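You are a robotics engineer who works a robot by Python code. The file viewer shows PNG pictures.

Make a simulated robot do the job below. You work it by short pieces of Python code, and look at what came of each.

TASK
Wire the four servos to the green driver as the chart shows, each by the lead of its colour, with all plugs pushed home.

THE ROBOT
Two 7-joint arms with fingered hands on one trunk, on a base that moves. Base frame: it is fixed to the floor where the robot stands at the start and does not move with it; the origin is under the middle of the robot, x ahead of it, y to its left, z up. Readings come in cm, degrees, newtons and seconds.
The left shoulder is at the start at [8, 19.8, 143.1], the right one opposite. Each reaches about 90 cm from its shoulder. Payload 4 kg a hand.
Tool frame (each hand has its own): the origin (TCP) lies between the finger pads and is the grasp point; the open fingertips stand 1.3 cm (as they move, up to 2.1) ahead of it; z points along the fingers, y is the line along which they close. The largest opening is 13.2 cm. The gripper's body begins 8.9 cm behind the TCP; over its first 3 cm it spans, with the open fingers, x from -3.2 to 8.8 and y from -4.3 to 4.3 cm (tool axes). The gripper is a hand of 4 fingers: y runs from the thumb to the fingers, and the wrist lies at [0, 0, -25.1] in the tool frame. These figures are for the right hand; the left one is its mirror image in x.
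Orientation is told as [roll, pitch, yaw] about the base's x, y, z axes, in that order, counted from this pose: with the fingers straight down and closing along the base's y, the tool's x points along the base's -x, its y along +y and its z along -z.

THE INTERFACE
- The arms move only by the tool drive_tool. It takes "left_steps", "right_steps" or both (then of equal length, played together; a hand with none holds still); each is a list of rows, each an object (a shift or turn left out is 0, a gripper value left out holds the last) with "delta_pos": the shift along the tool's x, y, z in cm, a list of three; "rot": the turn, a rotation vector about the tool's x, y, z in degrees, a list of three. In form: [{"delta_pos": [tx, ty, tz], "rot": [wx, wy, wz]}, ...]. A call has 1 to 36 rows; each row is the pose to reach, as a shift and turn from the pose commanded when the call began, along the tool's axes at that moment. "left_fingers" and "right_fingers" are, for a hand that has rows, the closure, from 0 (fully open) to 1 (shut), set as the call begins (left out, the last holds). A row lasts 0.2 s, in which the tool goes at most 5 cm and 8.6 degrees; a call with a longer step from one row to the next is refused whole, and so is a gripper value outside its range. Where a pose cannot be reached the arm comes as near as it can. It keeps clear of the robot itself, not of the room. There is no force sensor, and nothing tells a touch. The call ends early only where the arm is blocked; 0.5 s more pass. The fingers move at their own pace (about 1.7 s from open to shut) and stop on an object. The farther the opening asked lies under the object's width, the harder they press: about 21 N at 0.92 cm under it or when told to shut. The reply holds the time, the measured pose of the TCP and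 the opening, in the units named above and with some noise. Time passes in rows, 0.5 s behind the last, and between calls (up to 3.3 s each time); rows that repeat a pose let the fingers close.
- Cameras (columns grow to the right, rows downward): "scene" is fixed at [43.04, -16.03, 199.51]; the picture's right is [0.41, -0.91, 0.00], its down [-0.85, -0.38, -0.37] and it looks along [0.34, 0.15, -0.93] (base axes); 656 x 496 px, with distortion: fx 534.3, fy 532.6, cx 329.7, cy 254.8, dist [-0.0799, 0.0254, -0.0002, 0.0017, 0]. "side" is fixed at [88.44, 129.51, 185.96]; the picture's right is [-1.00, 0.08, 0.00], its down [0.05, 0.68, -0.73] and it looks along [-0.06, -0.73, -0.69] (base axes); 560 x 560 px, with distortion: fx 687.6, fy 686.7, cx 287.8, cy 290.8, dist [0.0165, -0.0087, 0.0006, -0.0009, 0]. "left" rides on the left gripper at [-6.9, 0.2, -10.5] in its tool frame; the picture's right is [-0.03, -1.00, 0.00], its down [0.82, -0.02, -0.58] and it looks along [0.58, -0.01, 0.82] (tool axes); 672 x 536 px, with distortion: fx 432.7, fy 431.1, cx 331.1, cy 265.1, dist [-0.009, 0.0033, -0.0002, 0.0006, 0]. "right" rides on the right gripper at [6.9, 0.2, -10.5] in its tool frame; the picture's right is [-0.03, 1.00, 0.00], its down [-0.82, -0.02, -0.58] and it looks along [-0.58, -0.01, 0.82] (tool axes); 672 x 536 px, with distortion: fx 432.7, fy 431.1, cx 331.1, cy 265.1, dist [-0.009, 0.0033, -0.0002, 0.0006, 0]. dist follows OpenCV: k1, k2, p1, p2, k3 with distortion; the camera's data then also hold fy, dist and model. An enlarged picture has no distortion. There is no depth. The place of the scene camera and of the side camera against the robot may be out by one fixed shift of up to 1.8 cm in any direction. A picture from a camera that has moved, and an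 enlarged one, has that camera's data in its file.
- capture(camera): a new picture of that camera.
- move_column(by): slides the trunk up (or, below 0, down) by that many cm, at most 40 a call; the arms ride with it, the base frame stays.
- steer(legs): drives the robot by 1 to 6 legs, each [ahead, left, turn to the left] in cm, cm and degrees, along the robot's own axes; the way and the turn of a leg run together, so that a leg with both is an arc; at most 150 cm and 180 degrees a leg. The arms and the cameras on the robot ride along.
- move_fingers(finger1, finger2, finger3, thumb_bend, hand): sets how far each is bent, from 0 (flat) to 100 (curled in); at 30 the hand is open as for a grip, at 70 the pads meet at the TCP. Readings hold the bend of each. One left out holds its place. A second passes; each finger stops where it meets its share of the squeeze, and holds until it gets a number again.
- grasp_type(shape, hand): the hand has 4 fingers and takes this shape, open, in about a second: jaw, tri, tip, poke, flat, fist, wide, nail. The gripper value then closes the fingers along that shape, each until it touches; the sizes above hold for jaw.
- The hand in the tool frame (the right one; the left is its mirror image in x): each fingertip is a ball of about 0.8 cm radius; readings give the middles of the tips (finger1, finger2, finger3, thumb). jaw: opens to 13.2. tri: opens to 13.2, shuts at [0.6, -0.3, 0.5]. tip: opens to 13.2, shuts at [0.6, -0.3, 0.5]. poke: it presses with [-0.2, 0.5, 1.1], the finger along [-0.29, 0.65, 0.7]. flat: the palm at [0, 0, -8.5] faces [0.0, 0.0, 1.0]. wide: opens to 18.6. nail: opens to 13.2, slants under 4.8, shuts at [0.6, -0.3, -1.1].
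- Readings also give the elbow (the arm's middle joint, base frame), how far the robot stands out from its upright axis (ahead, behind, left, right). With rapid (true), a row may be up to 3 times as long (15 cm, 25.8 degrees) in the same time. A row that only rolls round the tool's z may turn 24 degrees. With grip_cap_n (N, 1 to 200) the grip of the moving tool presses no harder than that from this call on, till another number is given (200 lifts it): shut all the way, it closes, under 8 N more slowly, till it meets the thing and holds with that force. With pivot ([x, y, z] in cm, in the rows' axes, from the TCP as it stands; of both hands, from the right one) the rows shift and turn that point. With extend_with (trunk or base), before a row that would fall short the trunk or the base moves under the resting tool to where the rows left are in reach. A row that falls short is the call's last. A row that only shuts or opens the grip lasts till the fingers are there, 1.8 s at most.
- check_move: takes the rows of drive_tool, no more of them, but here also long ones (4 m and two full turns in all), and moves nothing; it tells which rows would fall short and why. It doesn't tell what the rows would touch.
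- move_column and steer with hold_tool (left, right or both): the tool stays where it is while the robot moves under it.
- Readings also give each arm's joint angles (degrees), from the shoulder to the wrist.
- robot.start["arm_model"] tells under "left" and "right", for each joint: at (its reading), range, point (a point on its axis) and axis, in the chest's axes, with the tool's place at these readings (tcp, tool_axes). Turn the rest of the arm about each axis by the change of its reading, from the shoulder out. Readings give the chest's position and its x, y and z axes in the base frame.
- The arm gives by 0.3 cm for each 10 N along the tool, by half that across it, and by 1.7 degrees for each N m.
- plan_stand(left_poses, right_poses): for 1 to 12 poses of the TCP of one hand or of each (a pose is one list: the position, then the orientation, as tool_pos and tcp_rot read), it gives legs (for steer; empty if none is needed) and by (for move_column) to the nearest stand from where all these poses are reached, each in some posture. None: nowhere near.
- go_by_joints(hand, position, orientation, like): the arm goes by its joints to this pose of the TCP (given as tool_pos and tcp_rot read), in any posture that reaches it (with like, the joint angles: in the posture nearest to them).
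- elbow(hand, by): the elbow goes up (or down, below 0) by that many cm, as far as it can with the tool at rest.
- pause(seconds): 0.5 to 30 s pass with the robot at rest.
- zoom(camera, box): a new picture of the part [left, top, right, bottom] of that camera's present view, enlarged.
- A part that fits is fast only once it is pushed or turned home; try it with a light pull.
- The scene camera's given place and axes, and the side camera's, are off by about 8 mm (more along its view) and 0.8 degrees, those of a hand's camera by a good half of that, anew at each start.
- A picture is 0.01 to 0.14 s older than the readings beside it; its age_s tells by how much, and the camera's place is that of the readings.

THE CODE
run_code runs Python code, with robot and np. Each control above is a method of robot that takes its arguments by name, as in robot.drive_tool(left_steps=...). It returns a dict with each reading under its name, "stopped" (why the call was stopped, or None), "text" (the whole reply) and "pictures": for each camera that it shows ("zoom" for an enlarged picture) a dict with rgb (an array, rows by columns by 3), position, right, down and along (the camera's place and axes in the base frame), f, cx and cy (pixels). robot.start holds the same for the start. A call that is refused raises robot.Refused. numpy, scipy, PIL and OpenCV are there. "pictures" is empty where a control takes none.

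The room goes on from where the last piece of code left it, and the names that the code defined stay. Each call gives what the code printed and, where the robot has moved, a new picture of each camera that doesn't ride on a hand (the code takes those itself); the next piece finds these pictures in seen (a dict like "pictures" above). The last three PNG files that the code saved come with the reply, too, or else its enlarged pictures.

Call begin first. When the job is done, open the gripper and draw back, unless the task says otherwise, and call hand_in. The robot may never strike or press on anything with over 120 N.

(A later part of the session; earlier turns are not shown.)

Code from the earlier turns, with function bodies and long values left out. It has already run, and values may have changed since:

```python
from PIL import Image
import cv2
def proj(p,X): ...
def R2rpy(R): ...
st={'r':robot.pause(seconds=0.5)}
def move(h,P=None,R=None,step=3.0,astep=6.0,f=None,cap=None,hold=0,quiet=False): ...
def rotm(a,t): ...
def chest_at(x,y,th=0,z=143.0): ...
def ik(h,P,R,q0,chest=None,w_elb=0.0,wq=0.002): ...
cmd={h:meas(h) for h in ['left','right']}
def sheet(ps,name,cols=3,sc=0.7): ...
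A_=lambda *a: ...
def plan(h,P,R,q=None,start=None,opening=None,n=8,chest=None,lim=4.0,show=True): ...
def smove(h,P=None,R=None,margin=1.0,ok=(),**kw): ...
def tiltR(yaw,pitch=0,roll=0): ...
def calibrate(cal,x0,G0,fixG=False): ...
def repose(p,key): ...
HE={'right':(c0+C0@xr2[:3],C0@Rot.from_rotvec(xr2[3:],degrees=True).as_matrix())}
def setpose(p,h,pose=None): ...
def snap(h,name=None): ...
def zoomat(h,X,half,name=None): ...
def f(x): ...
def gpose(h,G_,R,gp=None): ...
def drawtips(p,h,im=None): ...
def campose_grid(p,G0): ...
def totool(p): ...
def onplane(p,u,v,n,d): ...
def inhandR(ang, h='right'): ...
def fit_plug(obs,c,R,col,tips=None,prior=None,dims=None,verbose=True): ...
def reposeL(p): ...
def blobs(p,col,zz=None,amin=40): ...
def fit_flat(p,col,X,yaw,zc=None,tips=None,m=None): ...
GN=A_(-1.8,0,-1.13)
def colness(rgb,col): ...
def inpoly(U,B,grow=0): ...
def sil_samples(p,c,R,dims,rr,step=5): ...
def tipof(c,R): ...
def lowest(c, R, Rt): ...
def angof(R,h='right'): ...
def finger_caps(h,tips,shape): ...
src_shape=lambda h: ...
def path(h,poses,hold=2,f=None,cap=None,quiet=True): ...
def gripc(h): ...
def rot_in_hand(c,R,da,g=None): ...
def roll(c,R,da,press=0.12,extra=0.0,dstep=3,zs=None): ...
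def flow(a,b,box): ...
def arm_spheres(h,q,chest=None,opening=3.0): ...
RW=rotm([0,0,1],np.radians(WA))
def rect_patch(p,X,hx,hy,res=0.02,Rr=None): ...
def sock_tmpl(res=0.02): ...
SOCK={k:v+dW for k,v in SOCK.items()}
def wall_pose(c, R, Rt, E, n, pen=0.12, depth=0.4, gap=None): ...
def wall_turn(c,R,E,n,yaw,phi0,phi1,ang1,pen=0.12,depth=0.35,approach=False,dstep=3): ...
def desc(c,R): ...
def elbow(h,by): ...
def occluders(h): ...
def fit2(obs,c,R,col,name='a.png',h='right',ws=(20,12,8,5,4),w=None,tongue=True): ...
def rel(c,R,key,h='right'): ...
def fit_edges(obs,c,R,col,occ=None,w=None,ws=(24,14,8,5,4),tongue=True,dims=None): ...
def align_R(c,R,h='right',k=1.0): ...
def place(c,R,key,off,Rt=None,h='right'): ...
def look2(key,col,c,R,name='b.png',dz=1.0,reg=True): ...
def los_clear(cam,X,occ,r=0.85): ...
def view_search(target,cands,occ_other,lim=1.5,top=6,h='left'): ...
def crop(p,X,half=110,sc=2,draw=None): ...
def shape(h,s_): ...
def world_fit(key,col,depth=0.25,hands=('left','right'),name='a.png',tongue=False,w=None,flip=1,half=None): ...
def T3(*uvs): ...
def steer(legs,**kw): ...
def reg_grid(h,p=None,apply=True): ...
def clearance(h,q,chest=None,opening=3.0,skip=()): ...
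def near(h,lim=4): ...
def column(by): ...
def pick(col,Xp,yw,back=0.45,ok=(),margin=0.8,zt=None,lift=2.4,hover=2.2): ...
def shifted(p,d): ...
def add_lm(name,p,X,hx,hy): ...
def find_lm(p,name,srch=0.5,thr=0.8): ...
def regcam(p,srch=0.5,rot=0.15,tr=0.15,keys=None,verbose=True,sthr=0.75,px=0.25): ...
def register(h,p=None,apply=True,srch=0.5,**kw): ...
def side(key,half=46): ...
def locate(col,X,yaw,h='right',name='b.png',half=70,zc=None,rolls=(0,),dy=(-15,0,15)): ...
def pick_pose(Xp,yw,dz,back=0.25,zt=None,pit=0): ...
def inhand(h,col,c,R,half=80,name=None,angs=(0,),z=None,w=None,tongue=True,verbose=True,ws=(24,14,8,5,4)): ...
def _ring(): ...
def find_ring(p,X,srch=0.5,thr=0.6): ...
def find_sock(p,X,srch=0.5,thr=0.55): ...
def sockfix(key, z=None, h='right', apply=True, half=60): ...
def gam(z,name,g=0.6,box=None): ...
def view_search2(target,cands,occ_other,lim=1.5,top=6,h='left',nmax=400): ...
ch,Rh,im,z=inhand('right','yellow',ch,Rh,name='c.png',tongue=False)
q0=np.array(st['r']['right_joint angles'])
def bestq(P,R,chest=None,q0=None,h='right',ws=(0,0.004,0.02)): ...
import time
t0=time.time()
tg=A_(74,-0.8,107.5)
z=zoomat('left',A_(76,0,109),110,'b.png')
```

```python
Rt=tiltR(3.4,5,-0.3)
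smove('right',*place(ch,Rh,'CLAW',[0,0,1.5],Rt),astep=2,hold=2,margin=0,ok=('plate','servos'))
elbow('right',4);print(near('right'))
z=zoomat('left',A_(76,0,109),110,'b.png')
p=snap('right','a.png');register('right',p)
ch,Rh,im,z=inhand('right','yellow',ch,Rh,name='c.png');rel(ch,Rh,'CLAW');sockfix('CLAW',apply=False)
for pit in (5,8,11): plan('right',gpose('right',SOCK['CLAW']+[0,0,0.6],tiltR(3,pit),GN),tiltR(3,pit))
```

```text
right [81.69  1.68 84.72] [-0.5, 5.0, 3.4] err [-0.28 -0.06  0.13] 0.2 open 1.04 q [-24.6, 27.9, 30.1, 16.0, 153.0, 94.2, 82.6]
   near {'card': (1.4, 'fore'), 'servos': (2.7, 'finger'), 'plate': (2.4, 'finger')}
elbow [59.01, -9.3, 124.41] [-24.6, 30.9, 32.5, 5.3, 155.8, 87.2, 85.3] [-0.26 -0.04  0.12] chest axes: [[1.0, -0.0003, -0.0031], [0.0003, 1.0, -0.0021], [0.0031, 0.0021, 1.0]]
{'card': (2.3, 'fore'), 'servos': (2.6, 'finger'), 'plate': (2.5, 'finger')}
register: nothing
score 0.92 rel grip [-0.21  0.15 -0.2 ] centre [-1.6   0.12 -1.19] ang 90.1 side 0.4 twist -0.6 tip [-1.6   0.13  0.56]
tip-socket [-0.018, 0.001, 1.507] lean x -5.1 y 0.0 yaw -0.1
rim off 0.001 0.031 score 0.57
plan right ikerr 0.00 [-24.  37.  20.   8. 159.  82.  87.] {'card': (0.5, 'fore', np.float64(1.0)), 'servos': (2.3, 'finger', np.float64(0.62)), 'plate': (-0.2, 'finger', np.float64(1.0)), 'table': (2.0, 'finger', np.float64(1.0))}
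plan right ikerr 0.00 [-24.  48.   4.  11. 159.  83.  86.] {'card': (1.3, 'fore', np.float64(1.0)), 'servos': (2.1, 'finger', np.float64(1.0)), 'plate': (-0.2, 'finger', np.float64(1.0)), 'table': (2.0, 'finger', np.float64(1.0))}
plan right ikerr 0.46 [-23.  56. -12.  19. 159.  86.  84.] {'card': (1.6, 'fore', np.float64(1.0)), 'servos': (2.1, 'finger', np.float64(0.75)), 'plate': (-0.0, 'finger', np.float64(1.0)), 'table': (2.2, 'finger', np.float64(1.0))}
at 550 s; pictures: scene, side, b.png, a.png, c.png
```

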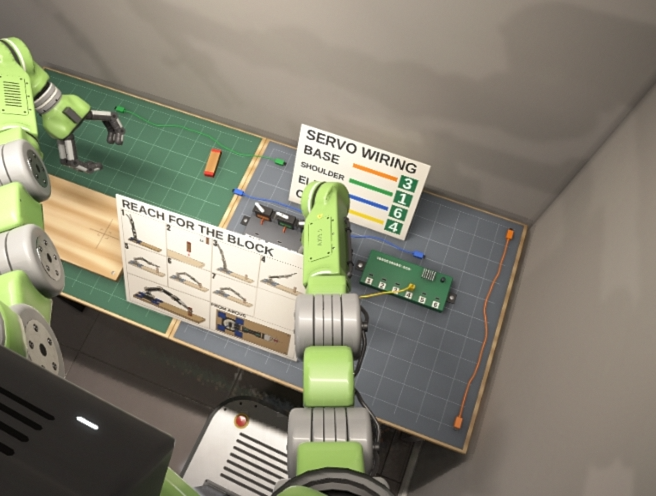

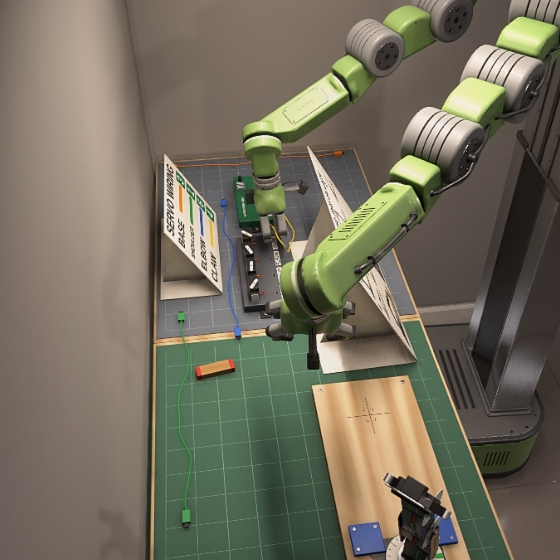

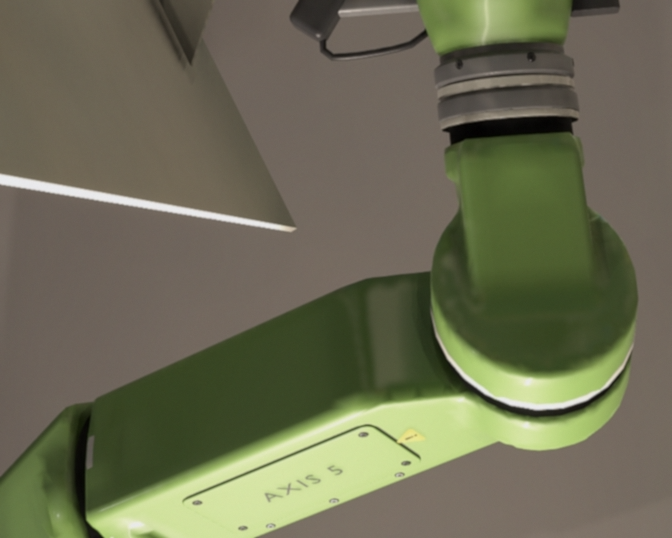

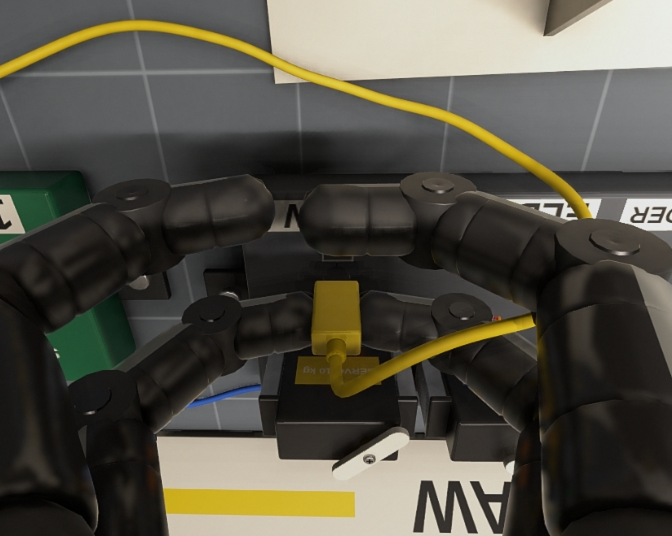

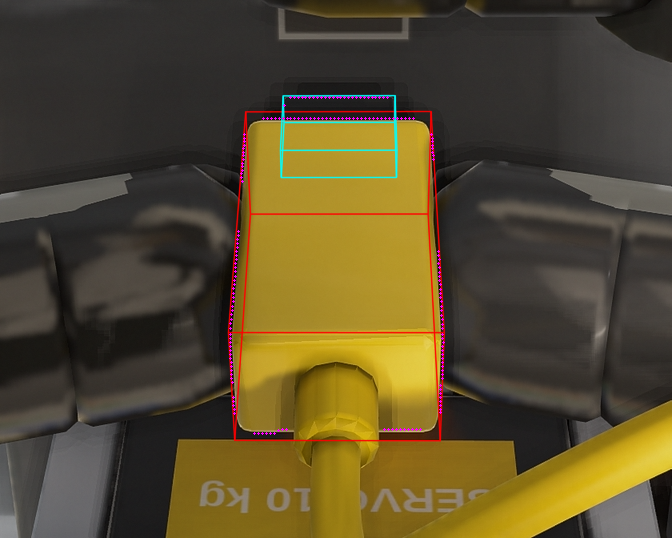

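```python
def rimfront(z,key,srch=0.25):
    X=SOCK[key];im,ins=rect_patch(z,X+RW@A_(-0.2,0,0),0.12+srch,0.62+srch,res=0.01)
    g=np.log(im.mean(2)+20).astype(np.float32);g=cv2.morphologyEx(g,cv2.MORPH_TOPHAT,np.ones((15,15),np.uint8));g=np.minimum(g,0.5)
    a=np.arange(-0.32,-0.0799,0.01);b=np.arange(-0.62,0.6201,0.01);A,B=np.meshgrid(a,b,indexing='ij')
    T=np.zeros(A.shape,np.float32);T[(abs(A)<=0.245)&(abs(B)<=0.545)]=1;T[(abs(A)<=0.19)&(abs(B)<=0.49)]=0;T=cv2.GaussianBlur(T,(0,0),1.0)
    r_=cv2.matchTemplate(g,T,cv2.TM_CCOEFF_NORMED);i,j=np.unravel_index(r_.argmax(),r_.shape)
    return (i-(r_.shape[0]-1)/2)*0.01,(j-(r_.shape[1]-1)/2)*0.01,float(r_[i,j])
def closeup(key,name=None,apply=False,c=None,R=None,half=30):
    z=zoomat('right',SOCK[key],half);im=(255*(z['rgb']/255.)**0.5).astype(np.uint8).copy()
    try:
        da,db,sc=rimfront(z,key);print('rim off %.2f %.2f score %.2f'%(da,db,sc))
        for s_ in ((-.25,-.55),(-.25,.55)):
            cv2.drawMarker(im,tuple(proj(z,SOCK[key]+RW@A_(s_[0]+da,s_[1]+db,0)).round().astype(int).tolist()),(255,0,0),cv2.MARKER_CROSS,10)
        if apply and sc>0.5: cmd['right']=(cmd['right'][0]-RW@A_(da,db,0),cmd['right'][1])
    except Exception as e: print('rim?',e)
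    if name: Image.fromarray(im).save(name)
    return im
move('right',*place(ch,Rh,'CLAW',[-0.04,0,0.42]),step=0.4,hold=4)
closeup('CLAW','a.png',True);tp=rel(ch,Rh,'CLAW')
move('right',*place(ch,Rh,'CLAW',[-0.04,0,0.25]),step=0.4,hold=4)
closeup('CLAW','b.png',True);tp=rel(ch,Rh,'CLAW');print(near('right'))
```

```text
right [81.78  1.83 83.69] [-0.5, 5.0, 3.4] err [-0.17  0.09  0.19] 0.2 open 1.04 q [-24.7, 31.6, 27.6, 10.2, 155.4, 88.2, 84.9]
rim off -0.02 -0.02 score 0.90
tip-socket [-0.02, 0.02, 0.42] lean x -5.1 y 0.0 yaw -0.1
right [81.81  1.83 83.39] [-0.5, 5.0, 3.4] err [-0.14  0.09  0.06] 0.2 open 1.04 q [-24.6, 31.4, 26.6, 12.1, 155.1, 89.1, 84.5]
rim off 0.00 0.05 score 0.86
tip-socket [-0.04, -0.05, 0.25] lean x -5.1 y 0.0 yaw -0.1
{'card': (0.8, 'fore'), 'servos': (2.5, 'finger'), 'plate': (1.1, 'finger'), 'table': (3.3, 'finger')}
at 556 s; pictures: scene, side, a.png, b.png
```

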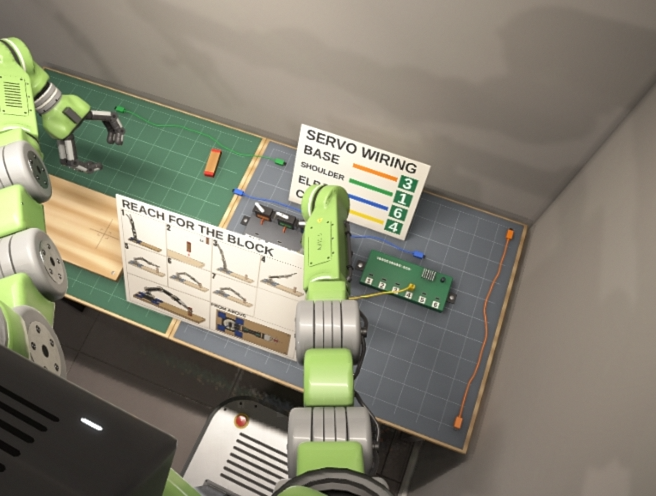

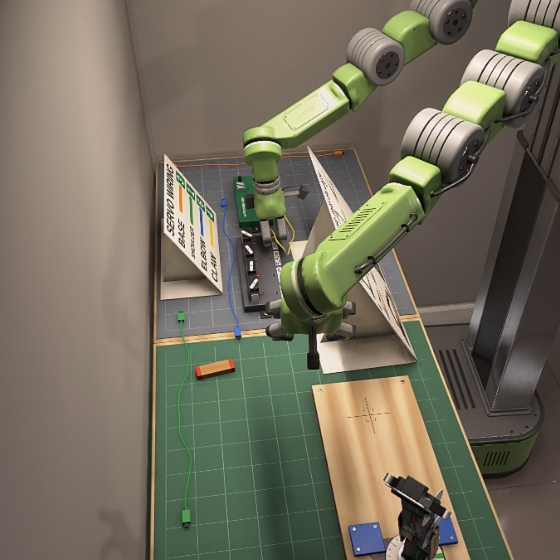

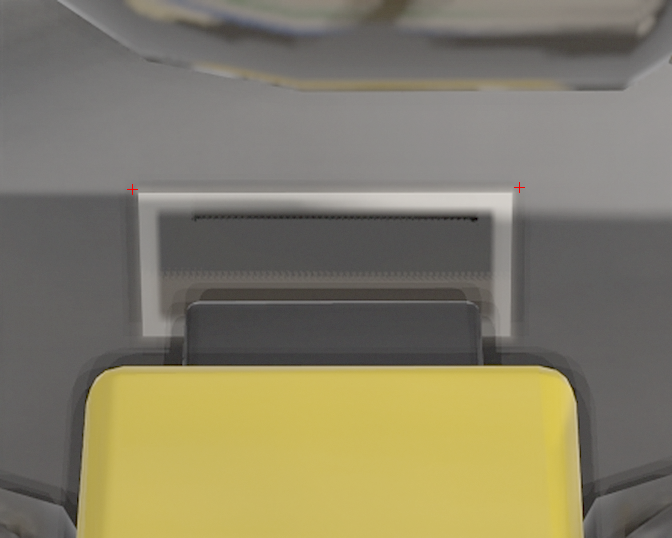

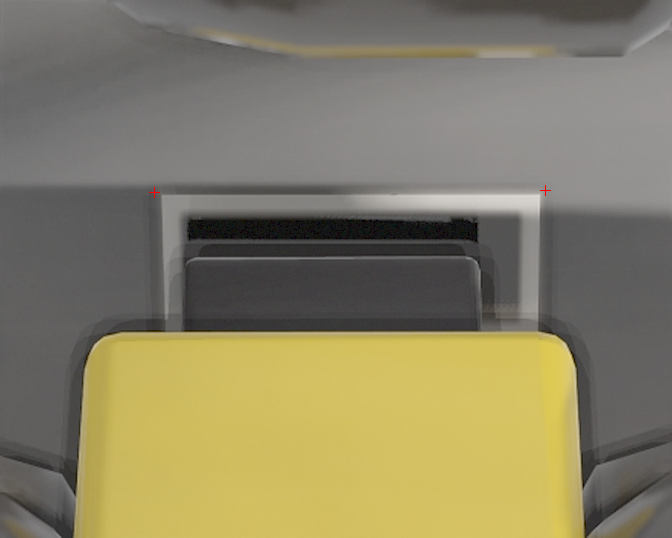

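```python
# along-sight correction of the in-hand estimate: true tip is 0.2 lower and 0.1 further back
ch=ch+cmd['right'][1].T@(RW@A_(0.10,0,-0.2));rel(ch,Rh,'CLAW')
Rt=tiltR(3.4,7.5,-0.3)
move('right',*place(ch,Rh,'CLAW',[0.06,-0.05,0.3]),hold=0,quiet=True)
move('right',*place(ch,Rh,'CLAW',[0,0,0.3],Rt),astep=1.5,hold=1,quiet=True)
elbow('right',3);print(near('right'))
move('right',*place(ch,Rh,'CLAW',[0,0,0.15],Rt),hold=3)
closeup('CLAW','a.png',True);tp=rel(ch,Rh,'CLAW');print(near('right'))
z=zoomat('left',A_(76,0,109),110,'b.png')
```

```text
tip-socket [0.06, -0.05, 0.05] lean x -5.1 y 0.0 yaw -0.1
elbow [60.98, -8.45, 124.92] [-24.3, 40.3, 20.7, 4.1, 157.3, 85.8, 85.1] [-0.19  0.23  0.02] chest axes: [[1.0, -0.0003, -0.0031], [0.0003, 1.0, -0.0022], [0.0031, 0.0022, 1.0]]
{'card': (2.3, 'fore'), 'servos': (2.3, 'finger'), 'plate': (1.4, 'finger'), 'table': (3.6, 'finger')}
right [81.78  1.8  83.57] [-0.7, 7.7, 3.4] err [-0.15  0.06  0.07] 0.45 open 1.04 q [-24.2, 40.3, 20.4, 4.4, 157.3, 85.8, 85.0]
rim off 0.00 0.02 score 0.91
tip-socket [-0.0, -0.02, 0.15] lean x -7.6 y 0.0 yaw -0.1
{'card': (2.2, 'fore'), 'servos': (2.3, 'finger'), 'plate': (1.3, 'finger'), 'table': (3.5, 'finger')}
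at 563 s; pictures: scene, side, a.png, b.png
```

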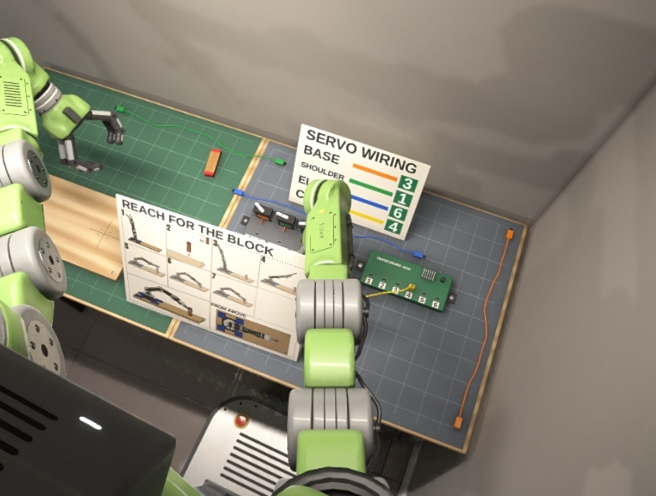

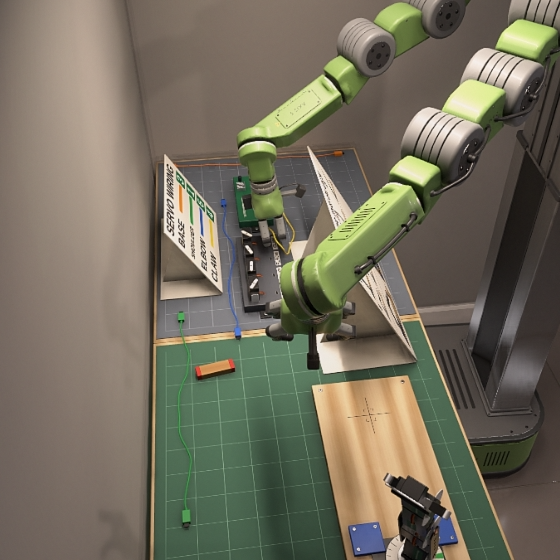

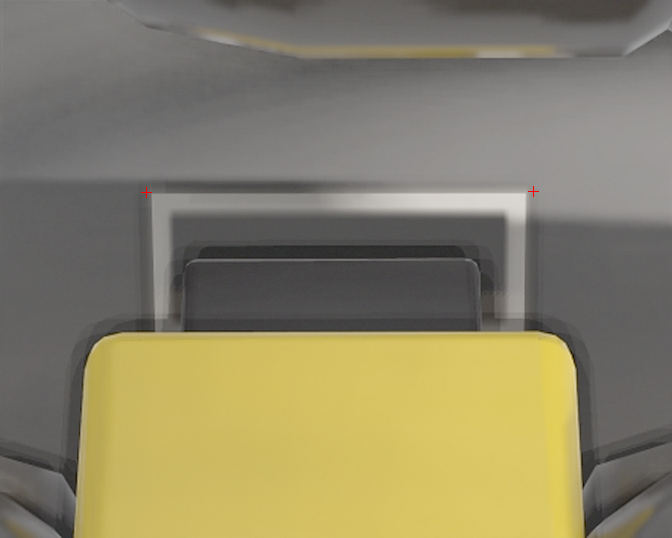

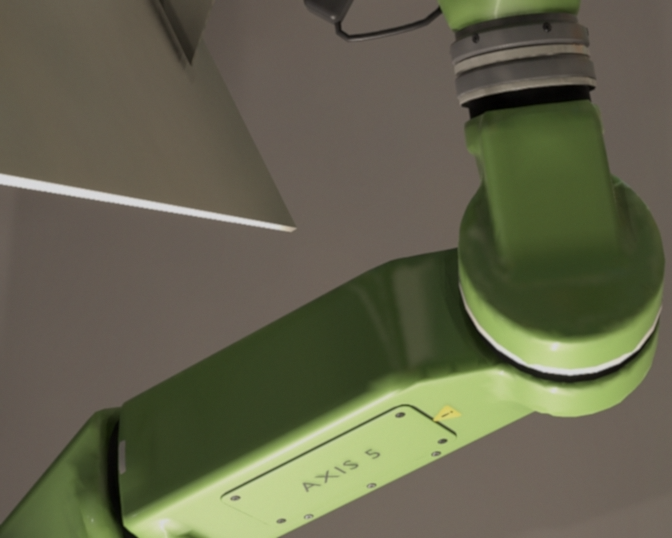

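```python
ims=[]
move('right',*place(ch,Rh,'CLAW',[0,0,-0.2]),step=0.12,hold=1);ims.append(closeup('CLAW'))
move('right',cmd['right'][0]+RW@A_(-0.08,0,-0.25),step=0.1,hold=1);ims.append(closeup('CLAW'))
sheet(ims,'a.png',2,1)
c2,R2,im,z=inhand('right','yellow',ch,Rh,name='c.png',tongue=False);rel(c2,R2,'CLAW');print(near('right'))
```

```text
right [81.74  1.91 83.36] [-0.6, 7.7, 3.4] err [-0.19  0.17  0.21] 0.36 open 1.04 q [-24.3, 38.6, 18.7, 10.3, 156.0, 89.1, 83.9]
rim off -0.01 -0.07 score 0.76
right [81.69  1.93 83.2 ] [-0.6, 7.4, 3.4] err [-0.16  0.2   0.3 ] 0.32 open 1.05 q [-24.3, 36.8, 18.8, 14.3, 154.8, 91.7, 83.0]
rim off -0.18 -0.04 score 0.70
score 0.99 rel grip [-0.22  0.06 -0.17] centre [-1.61  0.09 -1.24] ang 89.6 side 1.2 twist -0.6 tip [-1.62  0.13  0.5 ]
tip-socket [-0.137, -0.002, -0.199] lean x -7.1 y 0.8 yaw -0.3
{'card': (0.9, 'fore'), 'servos': (2.4, 'finger'), 'plate': (0.9, 'finger'), 'table': (3.1, 'finger')}
at 569 s; pictures: scene, side, a.png, c.png
```

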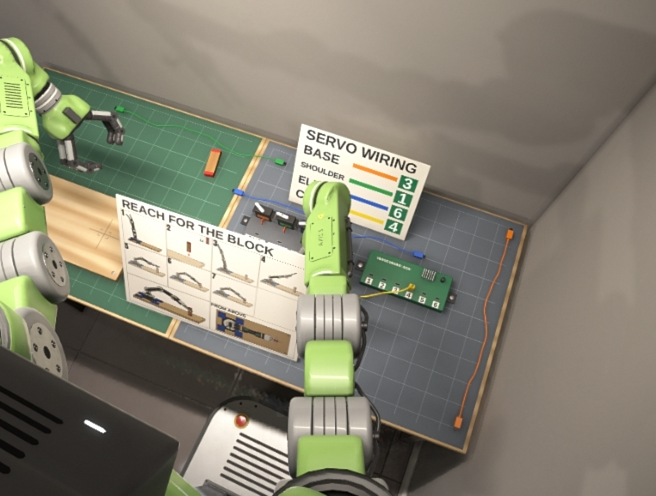

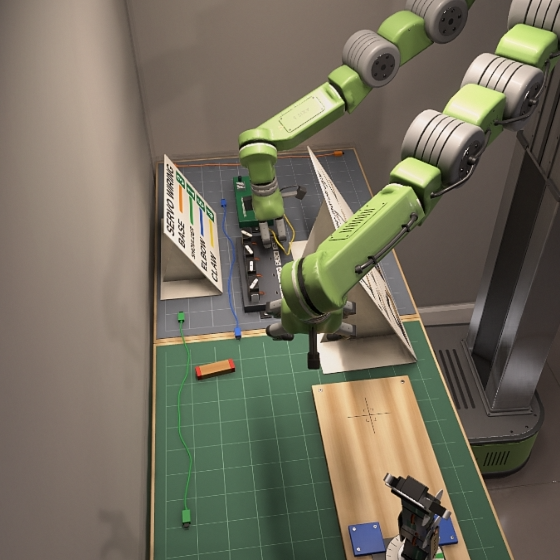

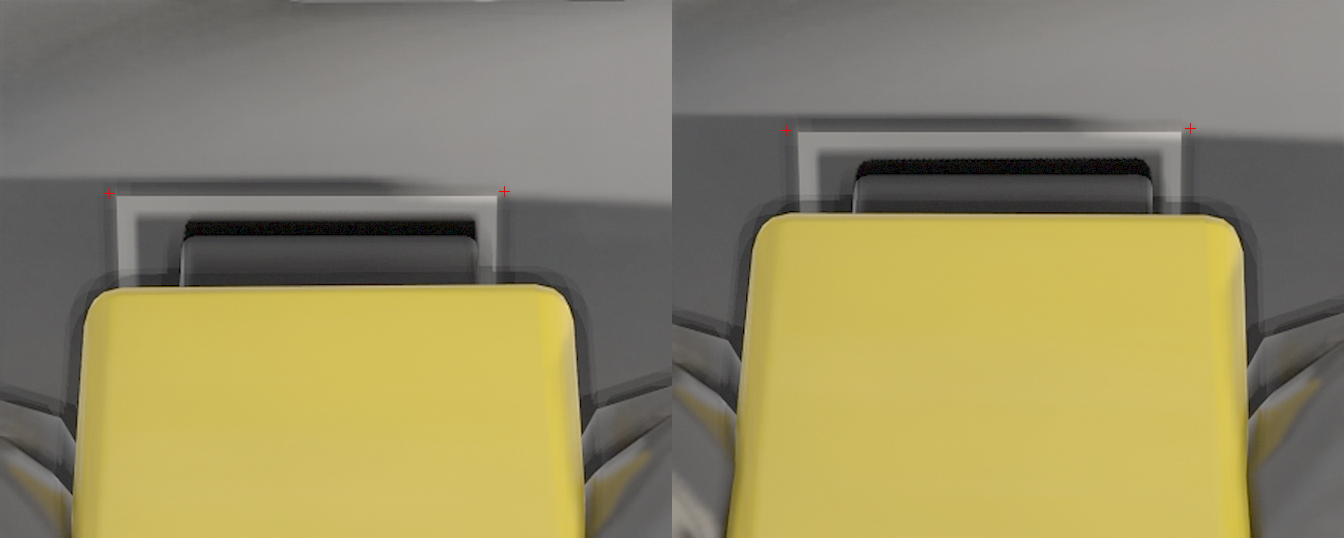

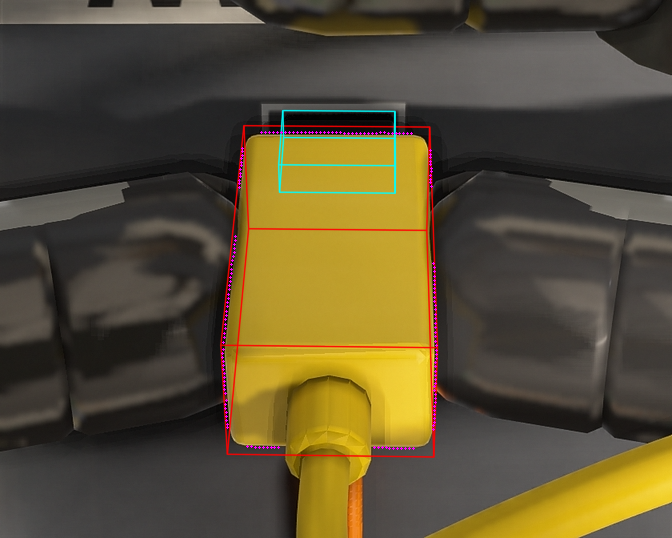

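```python
ims=[]
move('right',cmd['right'][0]+RW@A_(-0.08,0,-0.3),step=0.1,hold=1);ims.append(closeup('CLAW',half=40))
c2,R2,im,z=inhand('right','yellow',c2,R2,tongue=False);rel(c2,R2,'CLAW');print(near('right'));ims.append(im)
sheet(ims,'a.png',2,1)
z=zoomat('left',A_(76,0,109),110,'b.png')
```

```text
right [81.75  1.77 82.99] [-0.5, 7.1, 3.3] err [-0.02  0.04  0.39] 0.45 open 1.05 q [-24.3, 36.2, 18.4, 16.3, 154.4, 92.8, 82.6]
rim off 0.25 0.01 score 0.23
score 0.99 rel grip [-0.24  0.05 -0.16] centre [-1.63  0.08 -1.27] ang 90.6 side 1.2 twist -0.6 tip [-1.61  0.12  0.48]
tip-socket [-0.229, -0.012, -0.472] lean x -8.1 y 0.9 yaw -0.2
{'card': (0.6, 'fore'), 'servos': (2.2, 'finger'), 'plate': (0.7, 'finger'), 'table': (2.9, 'finger')}
at 574 s; pictures: scene, side, a.png, b.png
```

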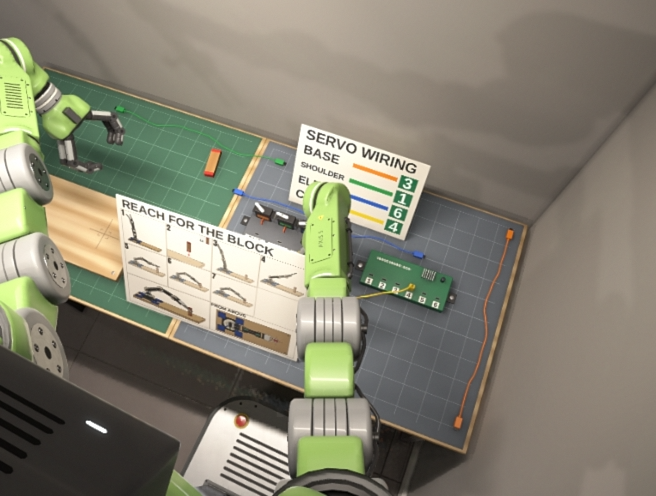

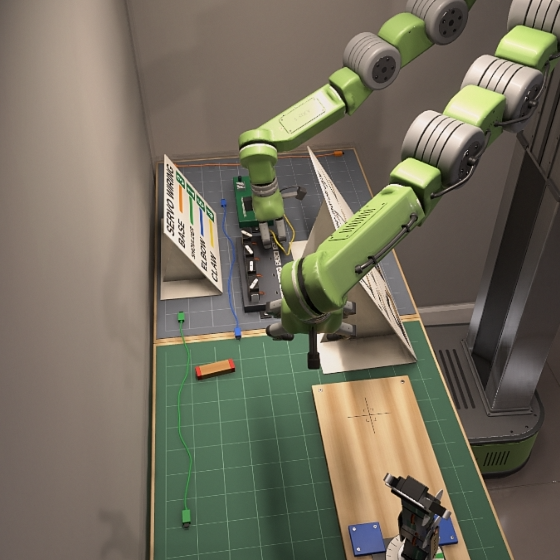

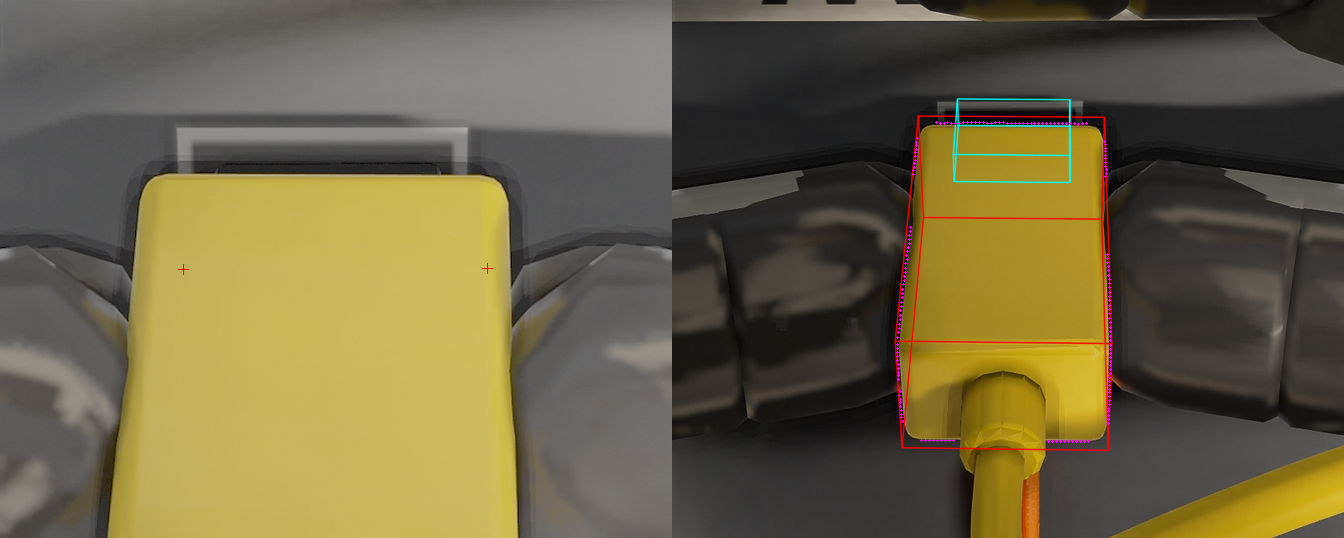

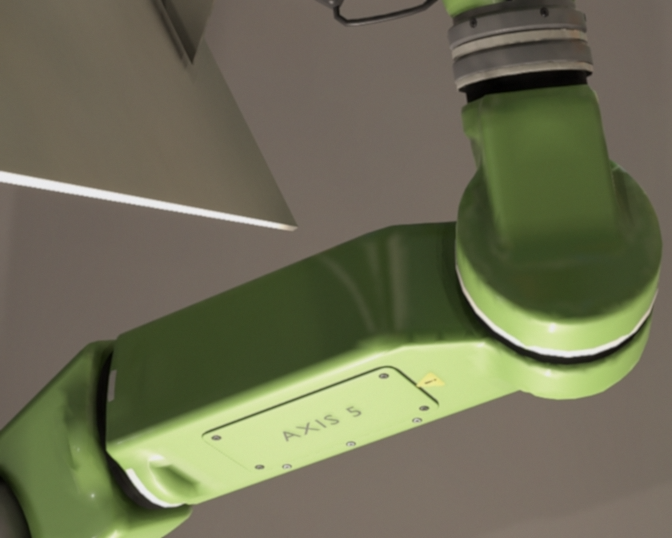

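```python
ch,Rh=c2,R2
elbow('right',3);print(near('right'))
def turn_about(X,Q,h='right'):
    t,R=cmd[h];return X+Q@(t-X),Q@R
Q=rotm(RW[:,1],np.radians(-4.0));Pn,Rn=turn_about(SOCK['CLAW']+[0,0,-0.6],Q);print(R2rpy(Rn))
q,em,b=plan('right',Pn+[0,0,0.2],Rn)
if b['card'][0]>0.0:
    move('right',Pn+[0,0,-0.2],Rn,astep=1.0,hold=1)
ims=[closeup('CLAW',half=40)]
c2,R2,im,z=inhand('right','yellow',ch,Rh,tongue=False);rel(c2,R2,'CLAW');print(near('right'));ims.append(im)
sheet(ims,'a.png',2,1)
z=zoomat('left',A_(76,0,109),110,'b.png')
```

```text
elbow [61.23, -8.71, 124.9] [-24.3, 41.7, 17.2, 5.4, 157.7, 84.5, 85.6] [-0.02  0.06  0.34] chest axes: [[1.0, -0.0004, -0.0023], [0.0004, 1.0, -0.002], [0.0023, 0.002, 1.0]]
{'card': (1.5, 'fore'), 'servos': (2.3, 'finger'), 'plate': (0.5, 'finger'), 'table': (2.7, 'finger')}
[-0.33  3.5   3.4 ]
plan right ikerr 0.00 [-25.  32.  29.   6. 157.  83.  87.] {'card': (0.4, 'fore', np.float64(1.0)), 'servos': (2.2, 'finger', np.float64(0.25)), 'plate': (0.3, 'finger', np.float64(0.12)), 'table': (2.5, 'finger', np.float64(0.12))}
right [81.63  1.9  82.73] [-0.7, 3.1, 3.2] err [-0.09  0.17  0.45] 0.57 open 1.15 q [-25.0, 28.1, 27.1, 16.6, 154.4, 89.1, 85.4]
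rim off 0.23 -0.02 score 0.34
score 0.98 rel grip [-0.15  0.05 -0.19] centre [-1.66  0.09 -1.3 ] ang 92.4 side 0.7 twist -0.4 tip [-1.59  0.11  0.45]
tip-socket [-0.254, -0.02, -0.659] lean x -5.9 y 0.3 yaw 0.0
{'card': (-0.2, 'fore'), 'servos': (2.6, 'finger'), 'plate': (0.6, 'finger'), 'table': (2.8, 'finger')}
at 581 s; pictures: scene, side, a.png, b.png
```

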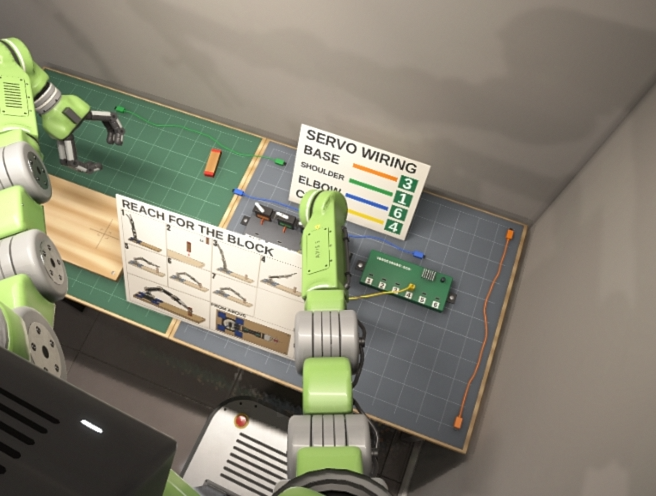

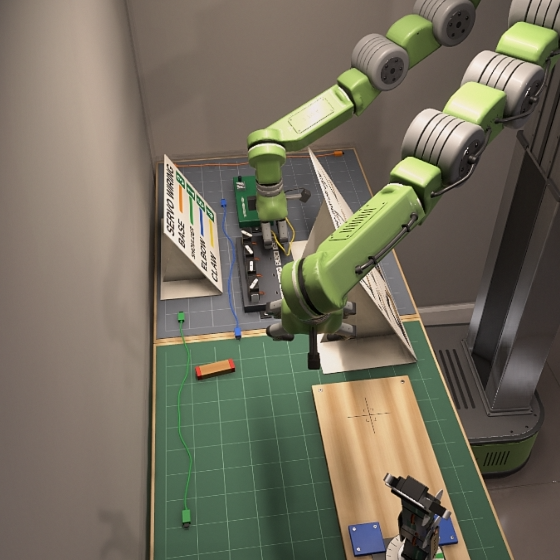

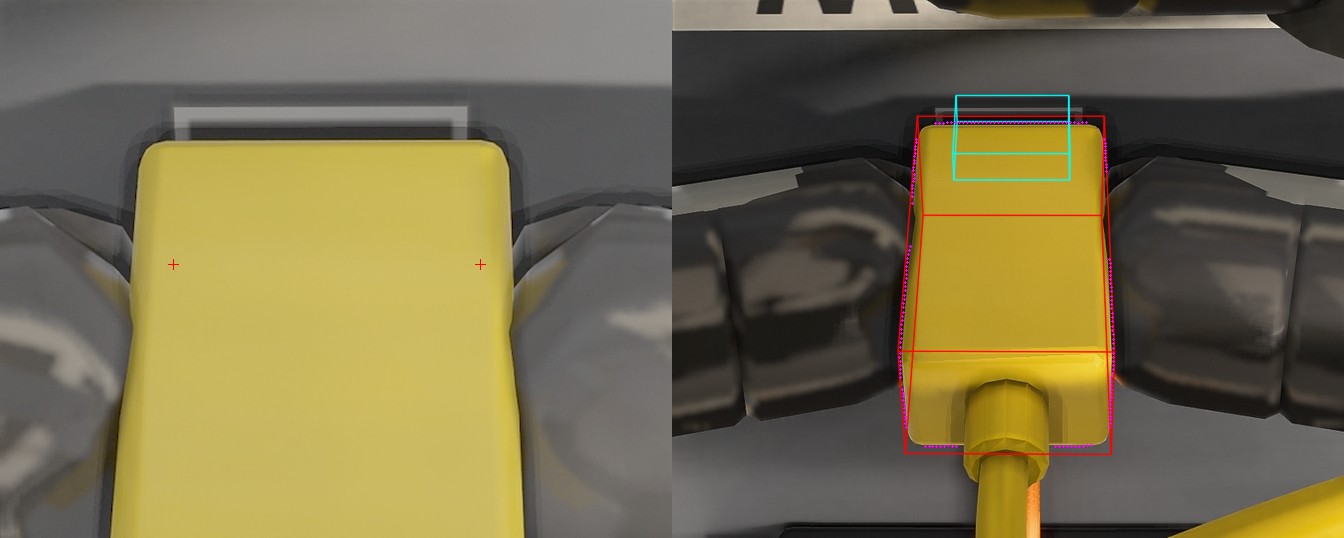

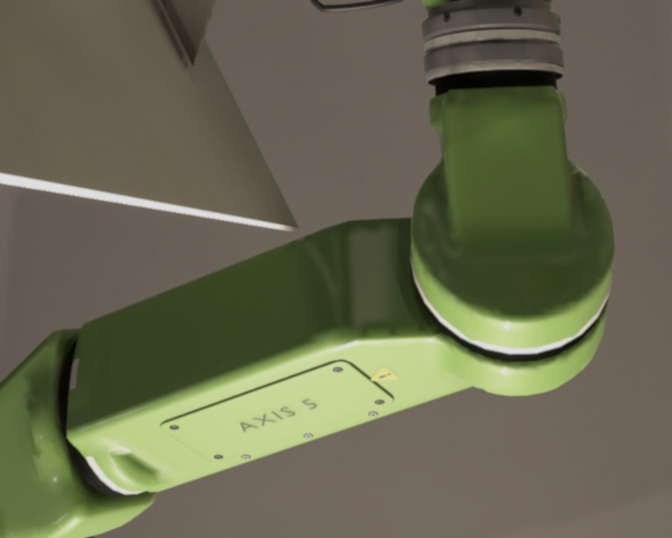

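```python
ch,Rh=c2,R2
move('right',cmd['right'][0]+RW@A_(0.08,0,0.36),step=0.12,hold=1)
ims=[closeup('CLAW',half=40)]
move('right',f=0.76,hold=6,quiet=True);print(st['r']['right_fingertips'])
ims.append(closeup('CLAW',half=40))
Rt=tiltR(2.9,8)
move('right',gpose('right',SOCK['CLAW']+[0,0,1.95],Rt,GN),Rt,step=0.3,astep=1.5,hold=3)
p=snap('right','b.png');register('right',p)
sheet(ims,'a.png',2,1)
cw,Rw,obs=world_fit('CLAW','yellow',depth=0.35,hands=('right',),name='c.png');print(near('right'))
```

```text
right [81.62  1.89 82.74] [-0.7, 3.2, 3.2] err [-0.18  0.16  0.1 ] 0.5 open 1.14 q [-25.0, 27.8, 27.5, 16.7, 154.3, 89.5, 85.3]
rim off -0.12 -0.03 score 0.84
[[1.81, 2.4, -1.17], [-1.81, 2.46, -1.12], [-1.82, -2.35, -1.14], [1.83, -2.45, -1.08]]
rim off 0.10 0.14 score 0.38
right [81.33  1.93 83.58] [-0.2, 8.3, 2.9] err [-0.25  0.07  0.11] 0.36 open 3.18 q [-24.2, 35.2, 21.4, 13.9, 155.0, 93.3, 82.6]
reg ['ELBOW', 'CLAWl'] shift [-0.02  0.04 -0.04  0.01 -0.   -0.02] res 0.1
score 0.99 body front [-0.106, 0.009, 0.475] lean x 1.3 y 1.7 yaw -0.3
{'card': (1.2, 'fore'), 'servos': (2.5, 'finger'), 'plate': (1.3, 'finger'), 'table': (3.5, 'finger')}
at 589 s; pictures: scene, side, b.png, a.png, c.png
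```

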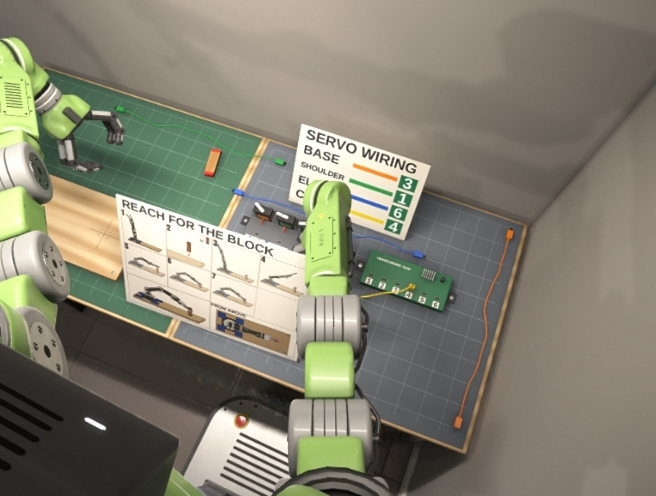

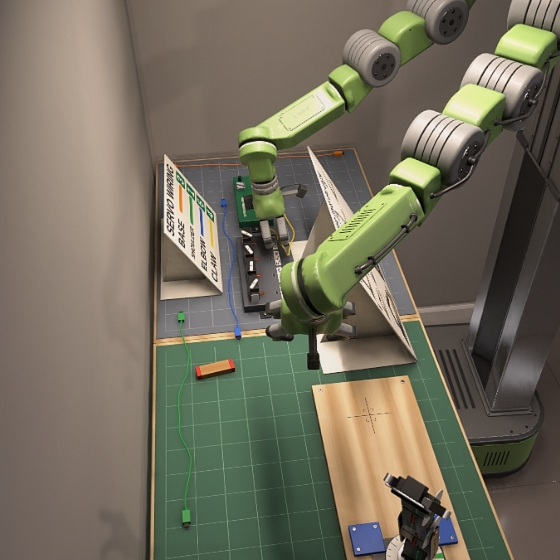

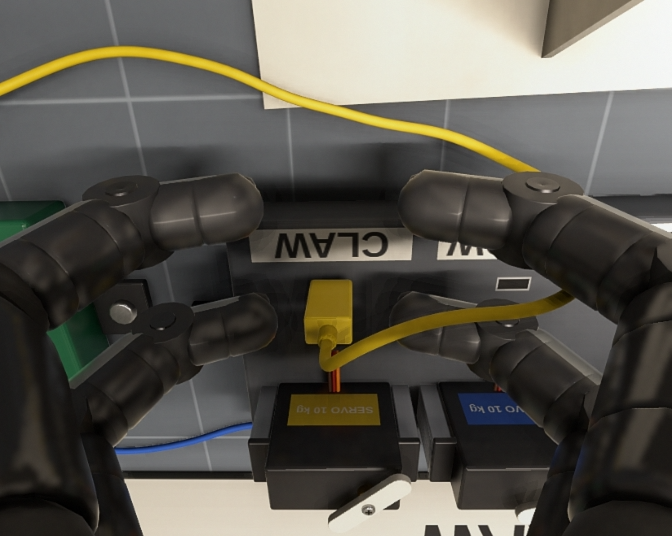

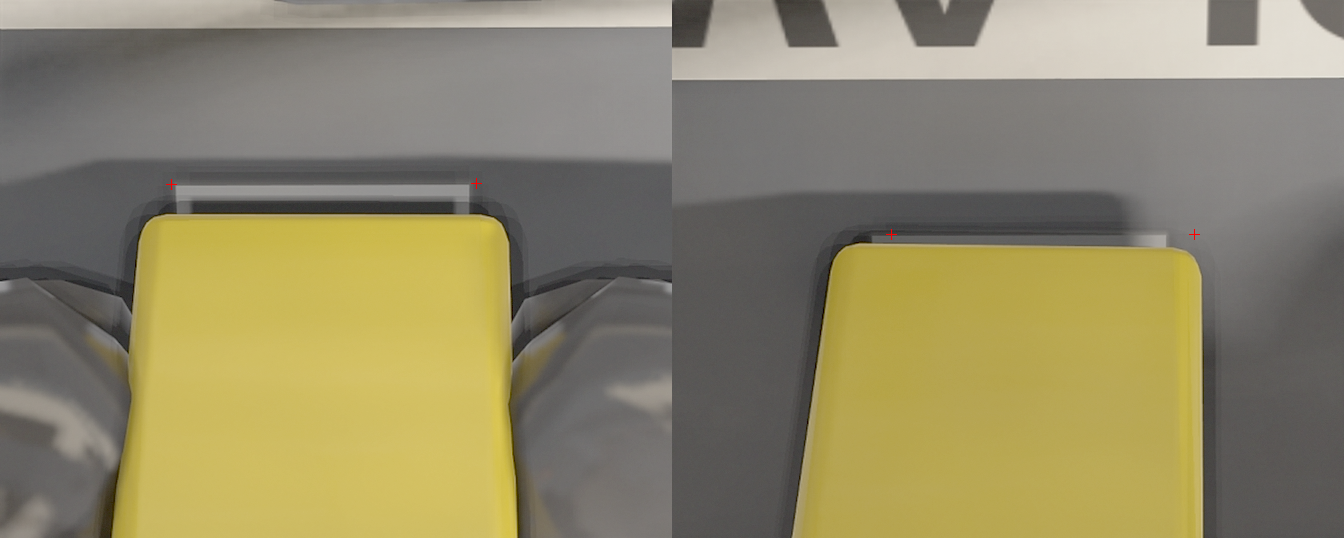

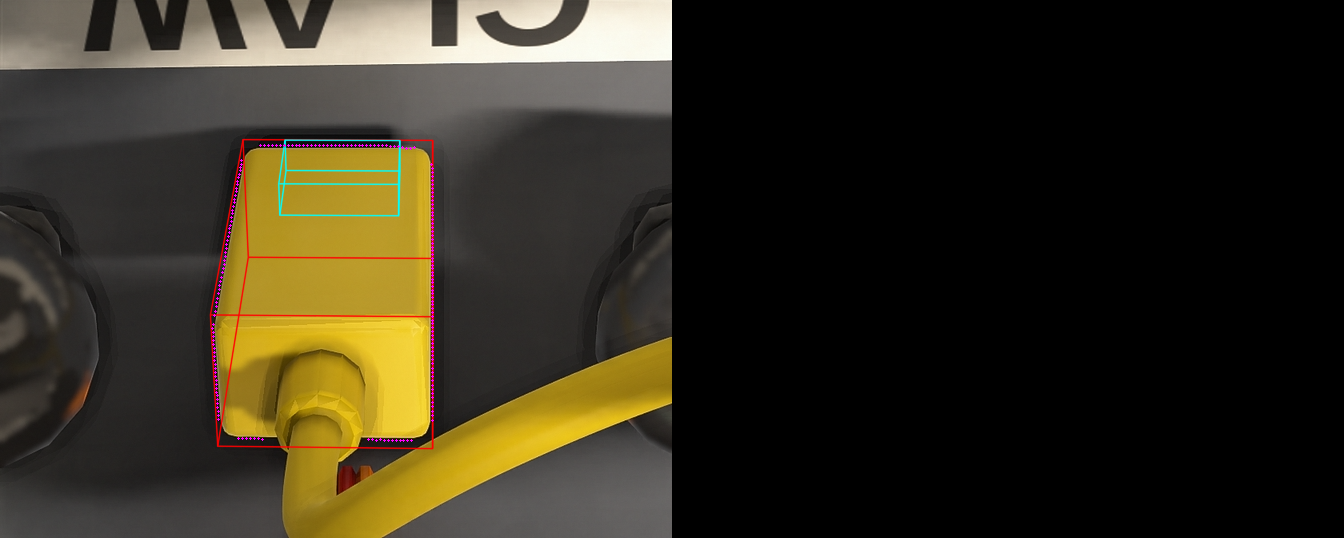

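```python
move('right',gpose('right',SOCK['CLAW']+RW@A_(-0.02,-0.1,1.85),Rt,GN),Rt,hold=1,quiet=True)
elbow('right',3)
move('right',f=0.98,cap=22,hold=8);print(st['r']['right_fingertips'])
ims=[closeup('CLAW',half=60)]
for i in range(3):
    move('right',cmd['right'][0]+[0,0,-0.3],step=0.1,hold=1);ims.append(closeup('CLAW',half=60));print(near('right'))
    if near('right')['card'][0]<0.1: break
sheet(ims,'a.png',2,1)
```

```text
elbow [60.37, -8.68, 124.46] [-24.1, 38.6, 22.2, 4.8, 157.6, 86.9, 84.8] [-0.29  0.09  0.09] chest axes: [[1.0, -0.0003, -0.0032], [0.0003, 1.0, -0.0022], [0.0032, 0.0022, 1.0]]
right [81.29  1.84 83.47] [-0.2, 8.2, 2.8] err [-0.28  0.08  0.1 ] 0.29 open 0.6 q [-24.1, 38.6, 22.1, 4.9, 157.6, 87.0, 84.8]
[[1.8, 0.35, -1.43], [-1.77, 1.35, -1.12], [-1.86, -1.21, -1.11], [1.79, -0.97, -1.28]]
rim off 0.02 0.13 score 0.22
right [81.49  1.85 83.31] [-0.2, 8.0, 2.9] err [-0.08  0.09  0.24] 0.2 open 0.6 q [-24.1, 36.7, 22.1, 9.4, 156.3, 89.9, 83.8]
rim off -0.15 -0.01 score 0.46
{'card': (1.4, 'fore'), 'servos': (2.6, 'finger'), 'plate': (1.1, 'finger'), 'table': (3.3, 'finger')}
right [81.51  1.86 82.98] [-0.3, 7.8, 2.8] err [-0.06  0.1   0.21] 0.36 open 0.61 q [-24.2, 35.1, 21.0, 14.2, 155.1, 92.6, 83.0]
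rim off -0.18 -0.20 score 0.38
{'card': (0.5, 'fore'), 'servos': (2.6, 'finger'), 'plate': (0.6, 'finger'), 'table': (2.8, 'finger')}
right [81.34  1.91 82.76] [-0.3, 7.8, 2.8] err [-0.23  0.15  0.29] 0.36 open 0.61 q [-24.2, 34.9, 20.0, 16.3, 154.7, 93.7, 82.5]
rim off -0.17 -0.02 score 0.32
{'card': (0.2, 'fore'), 'servos': (2.6, 'finger'), 'plate': (0.4, 'finger'), 'table': (2.6, 'finger')}
at 597 s; pictures: scene, side, a.png
```

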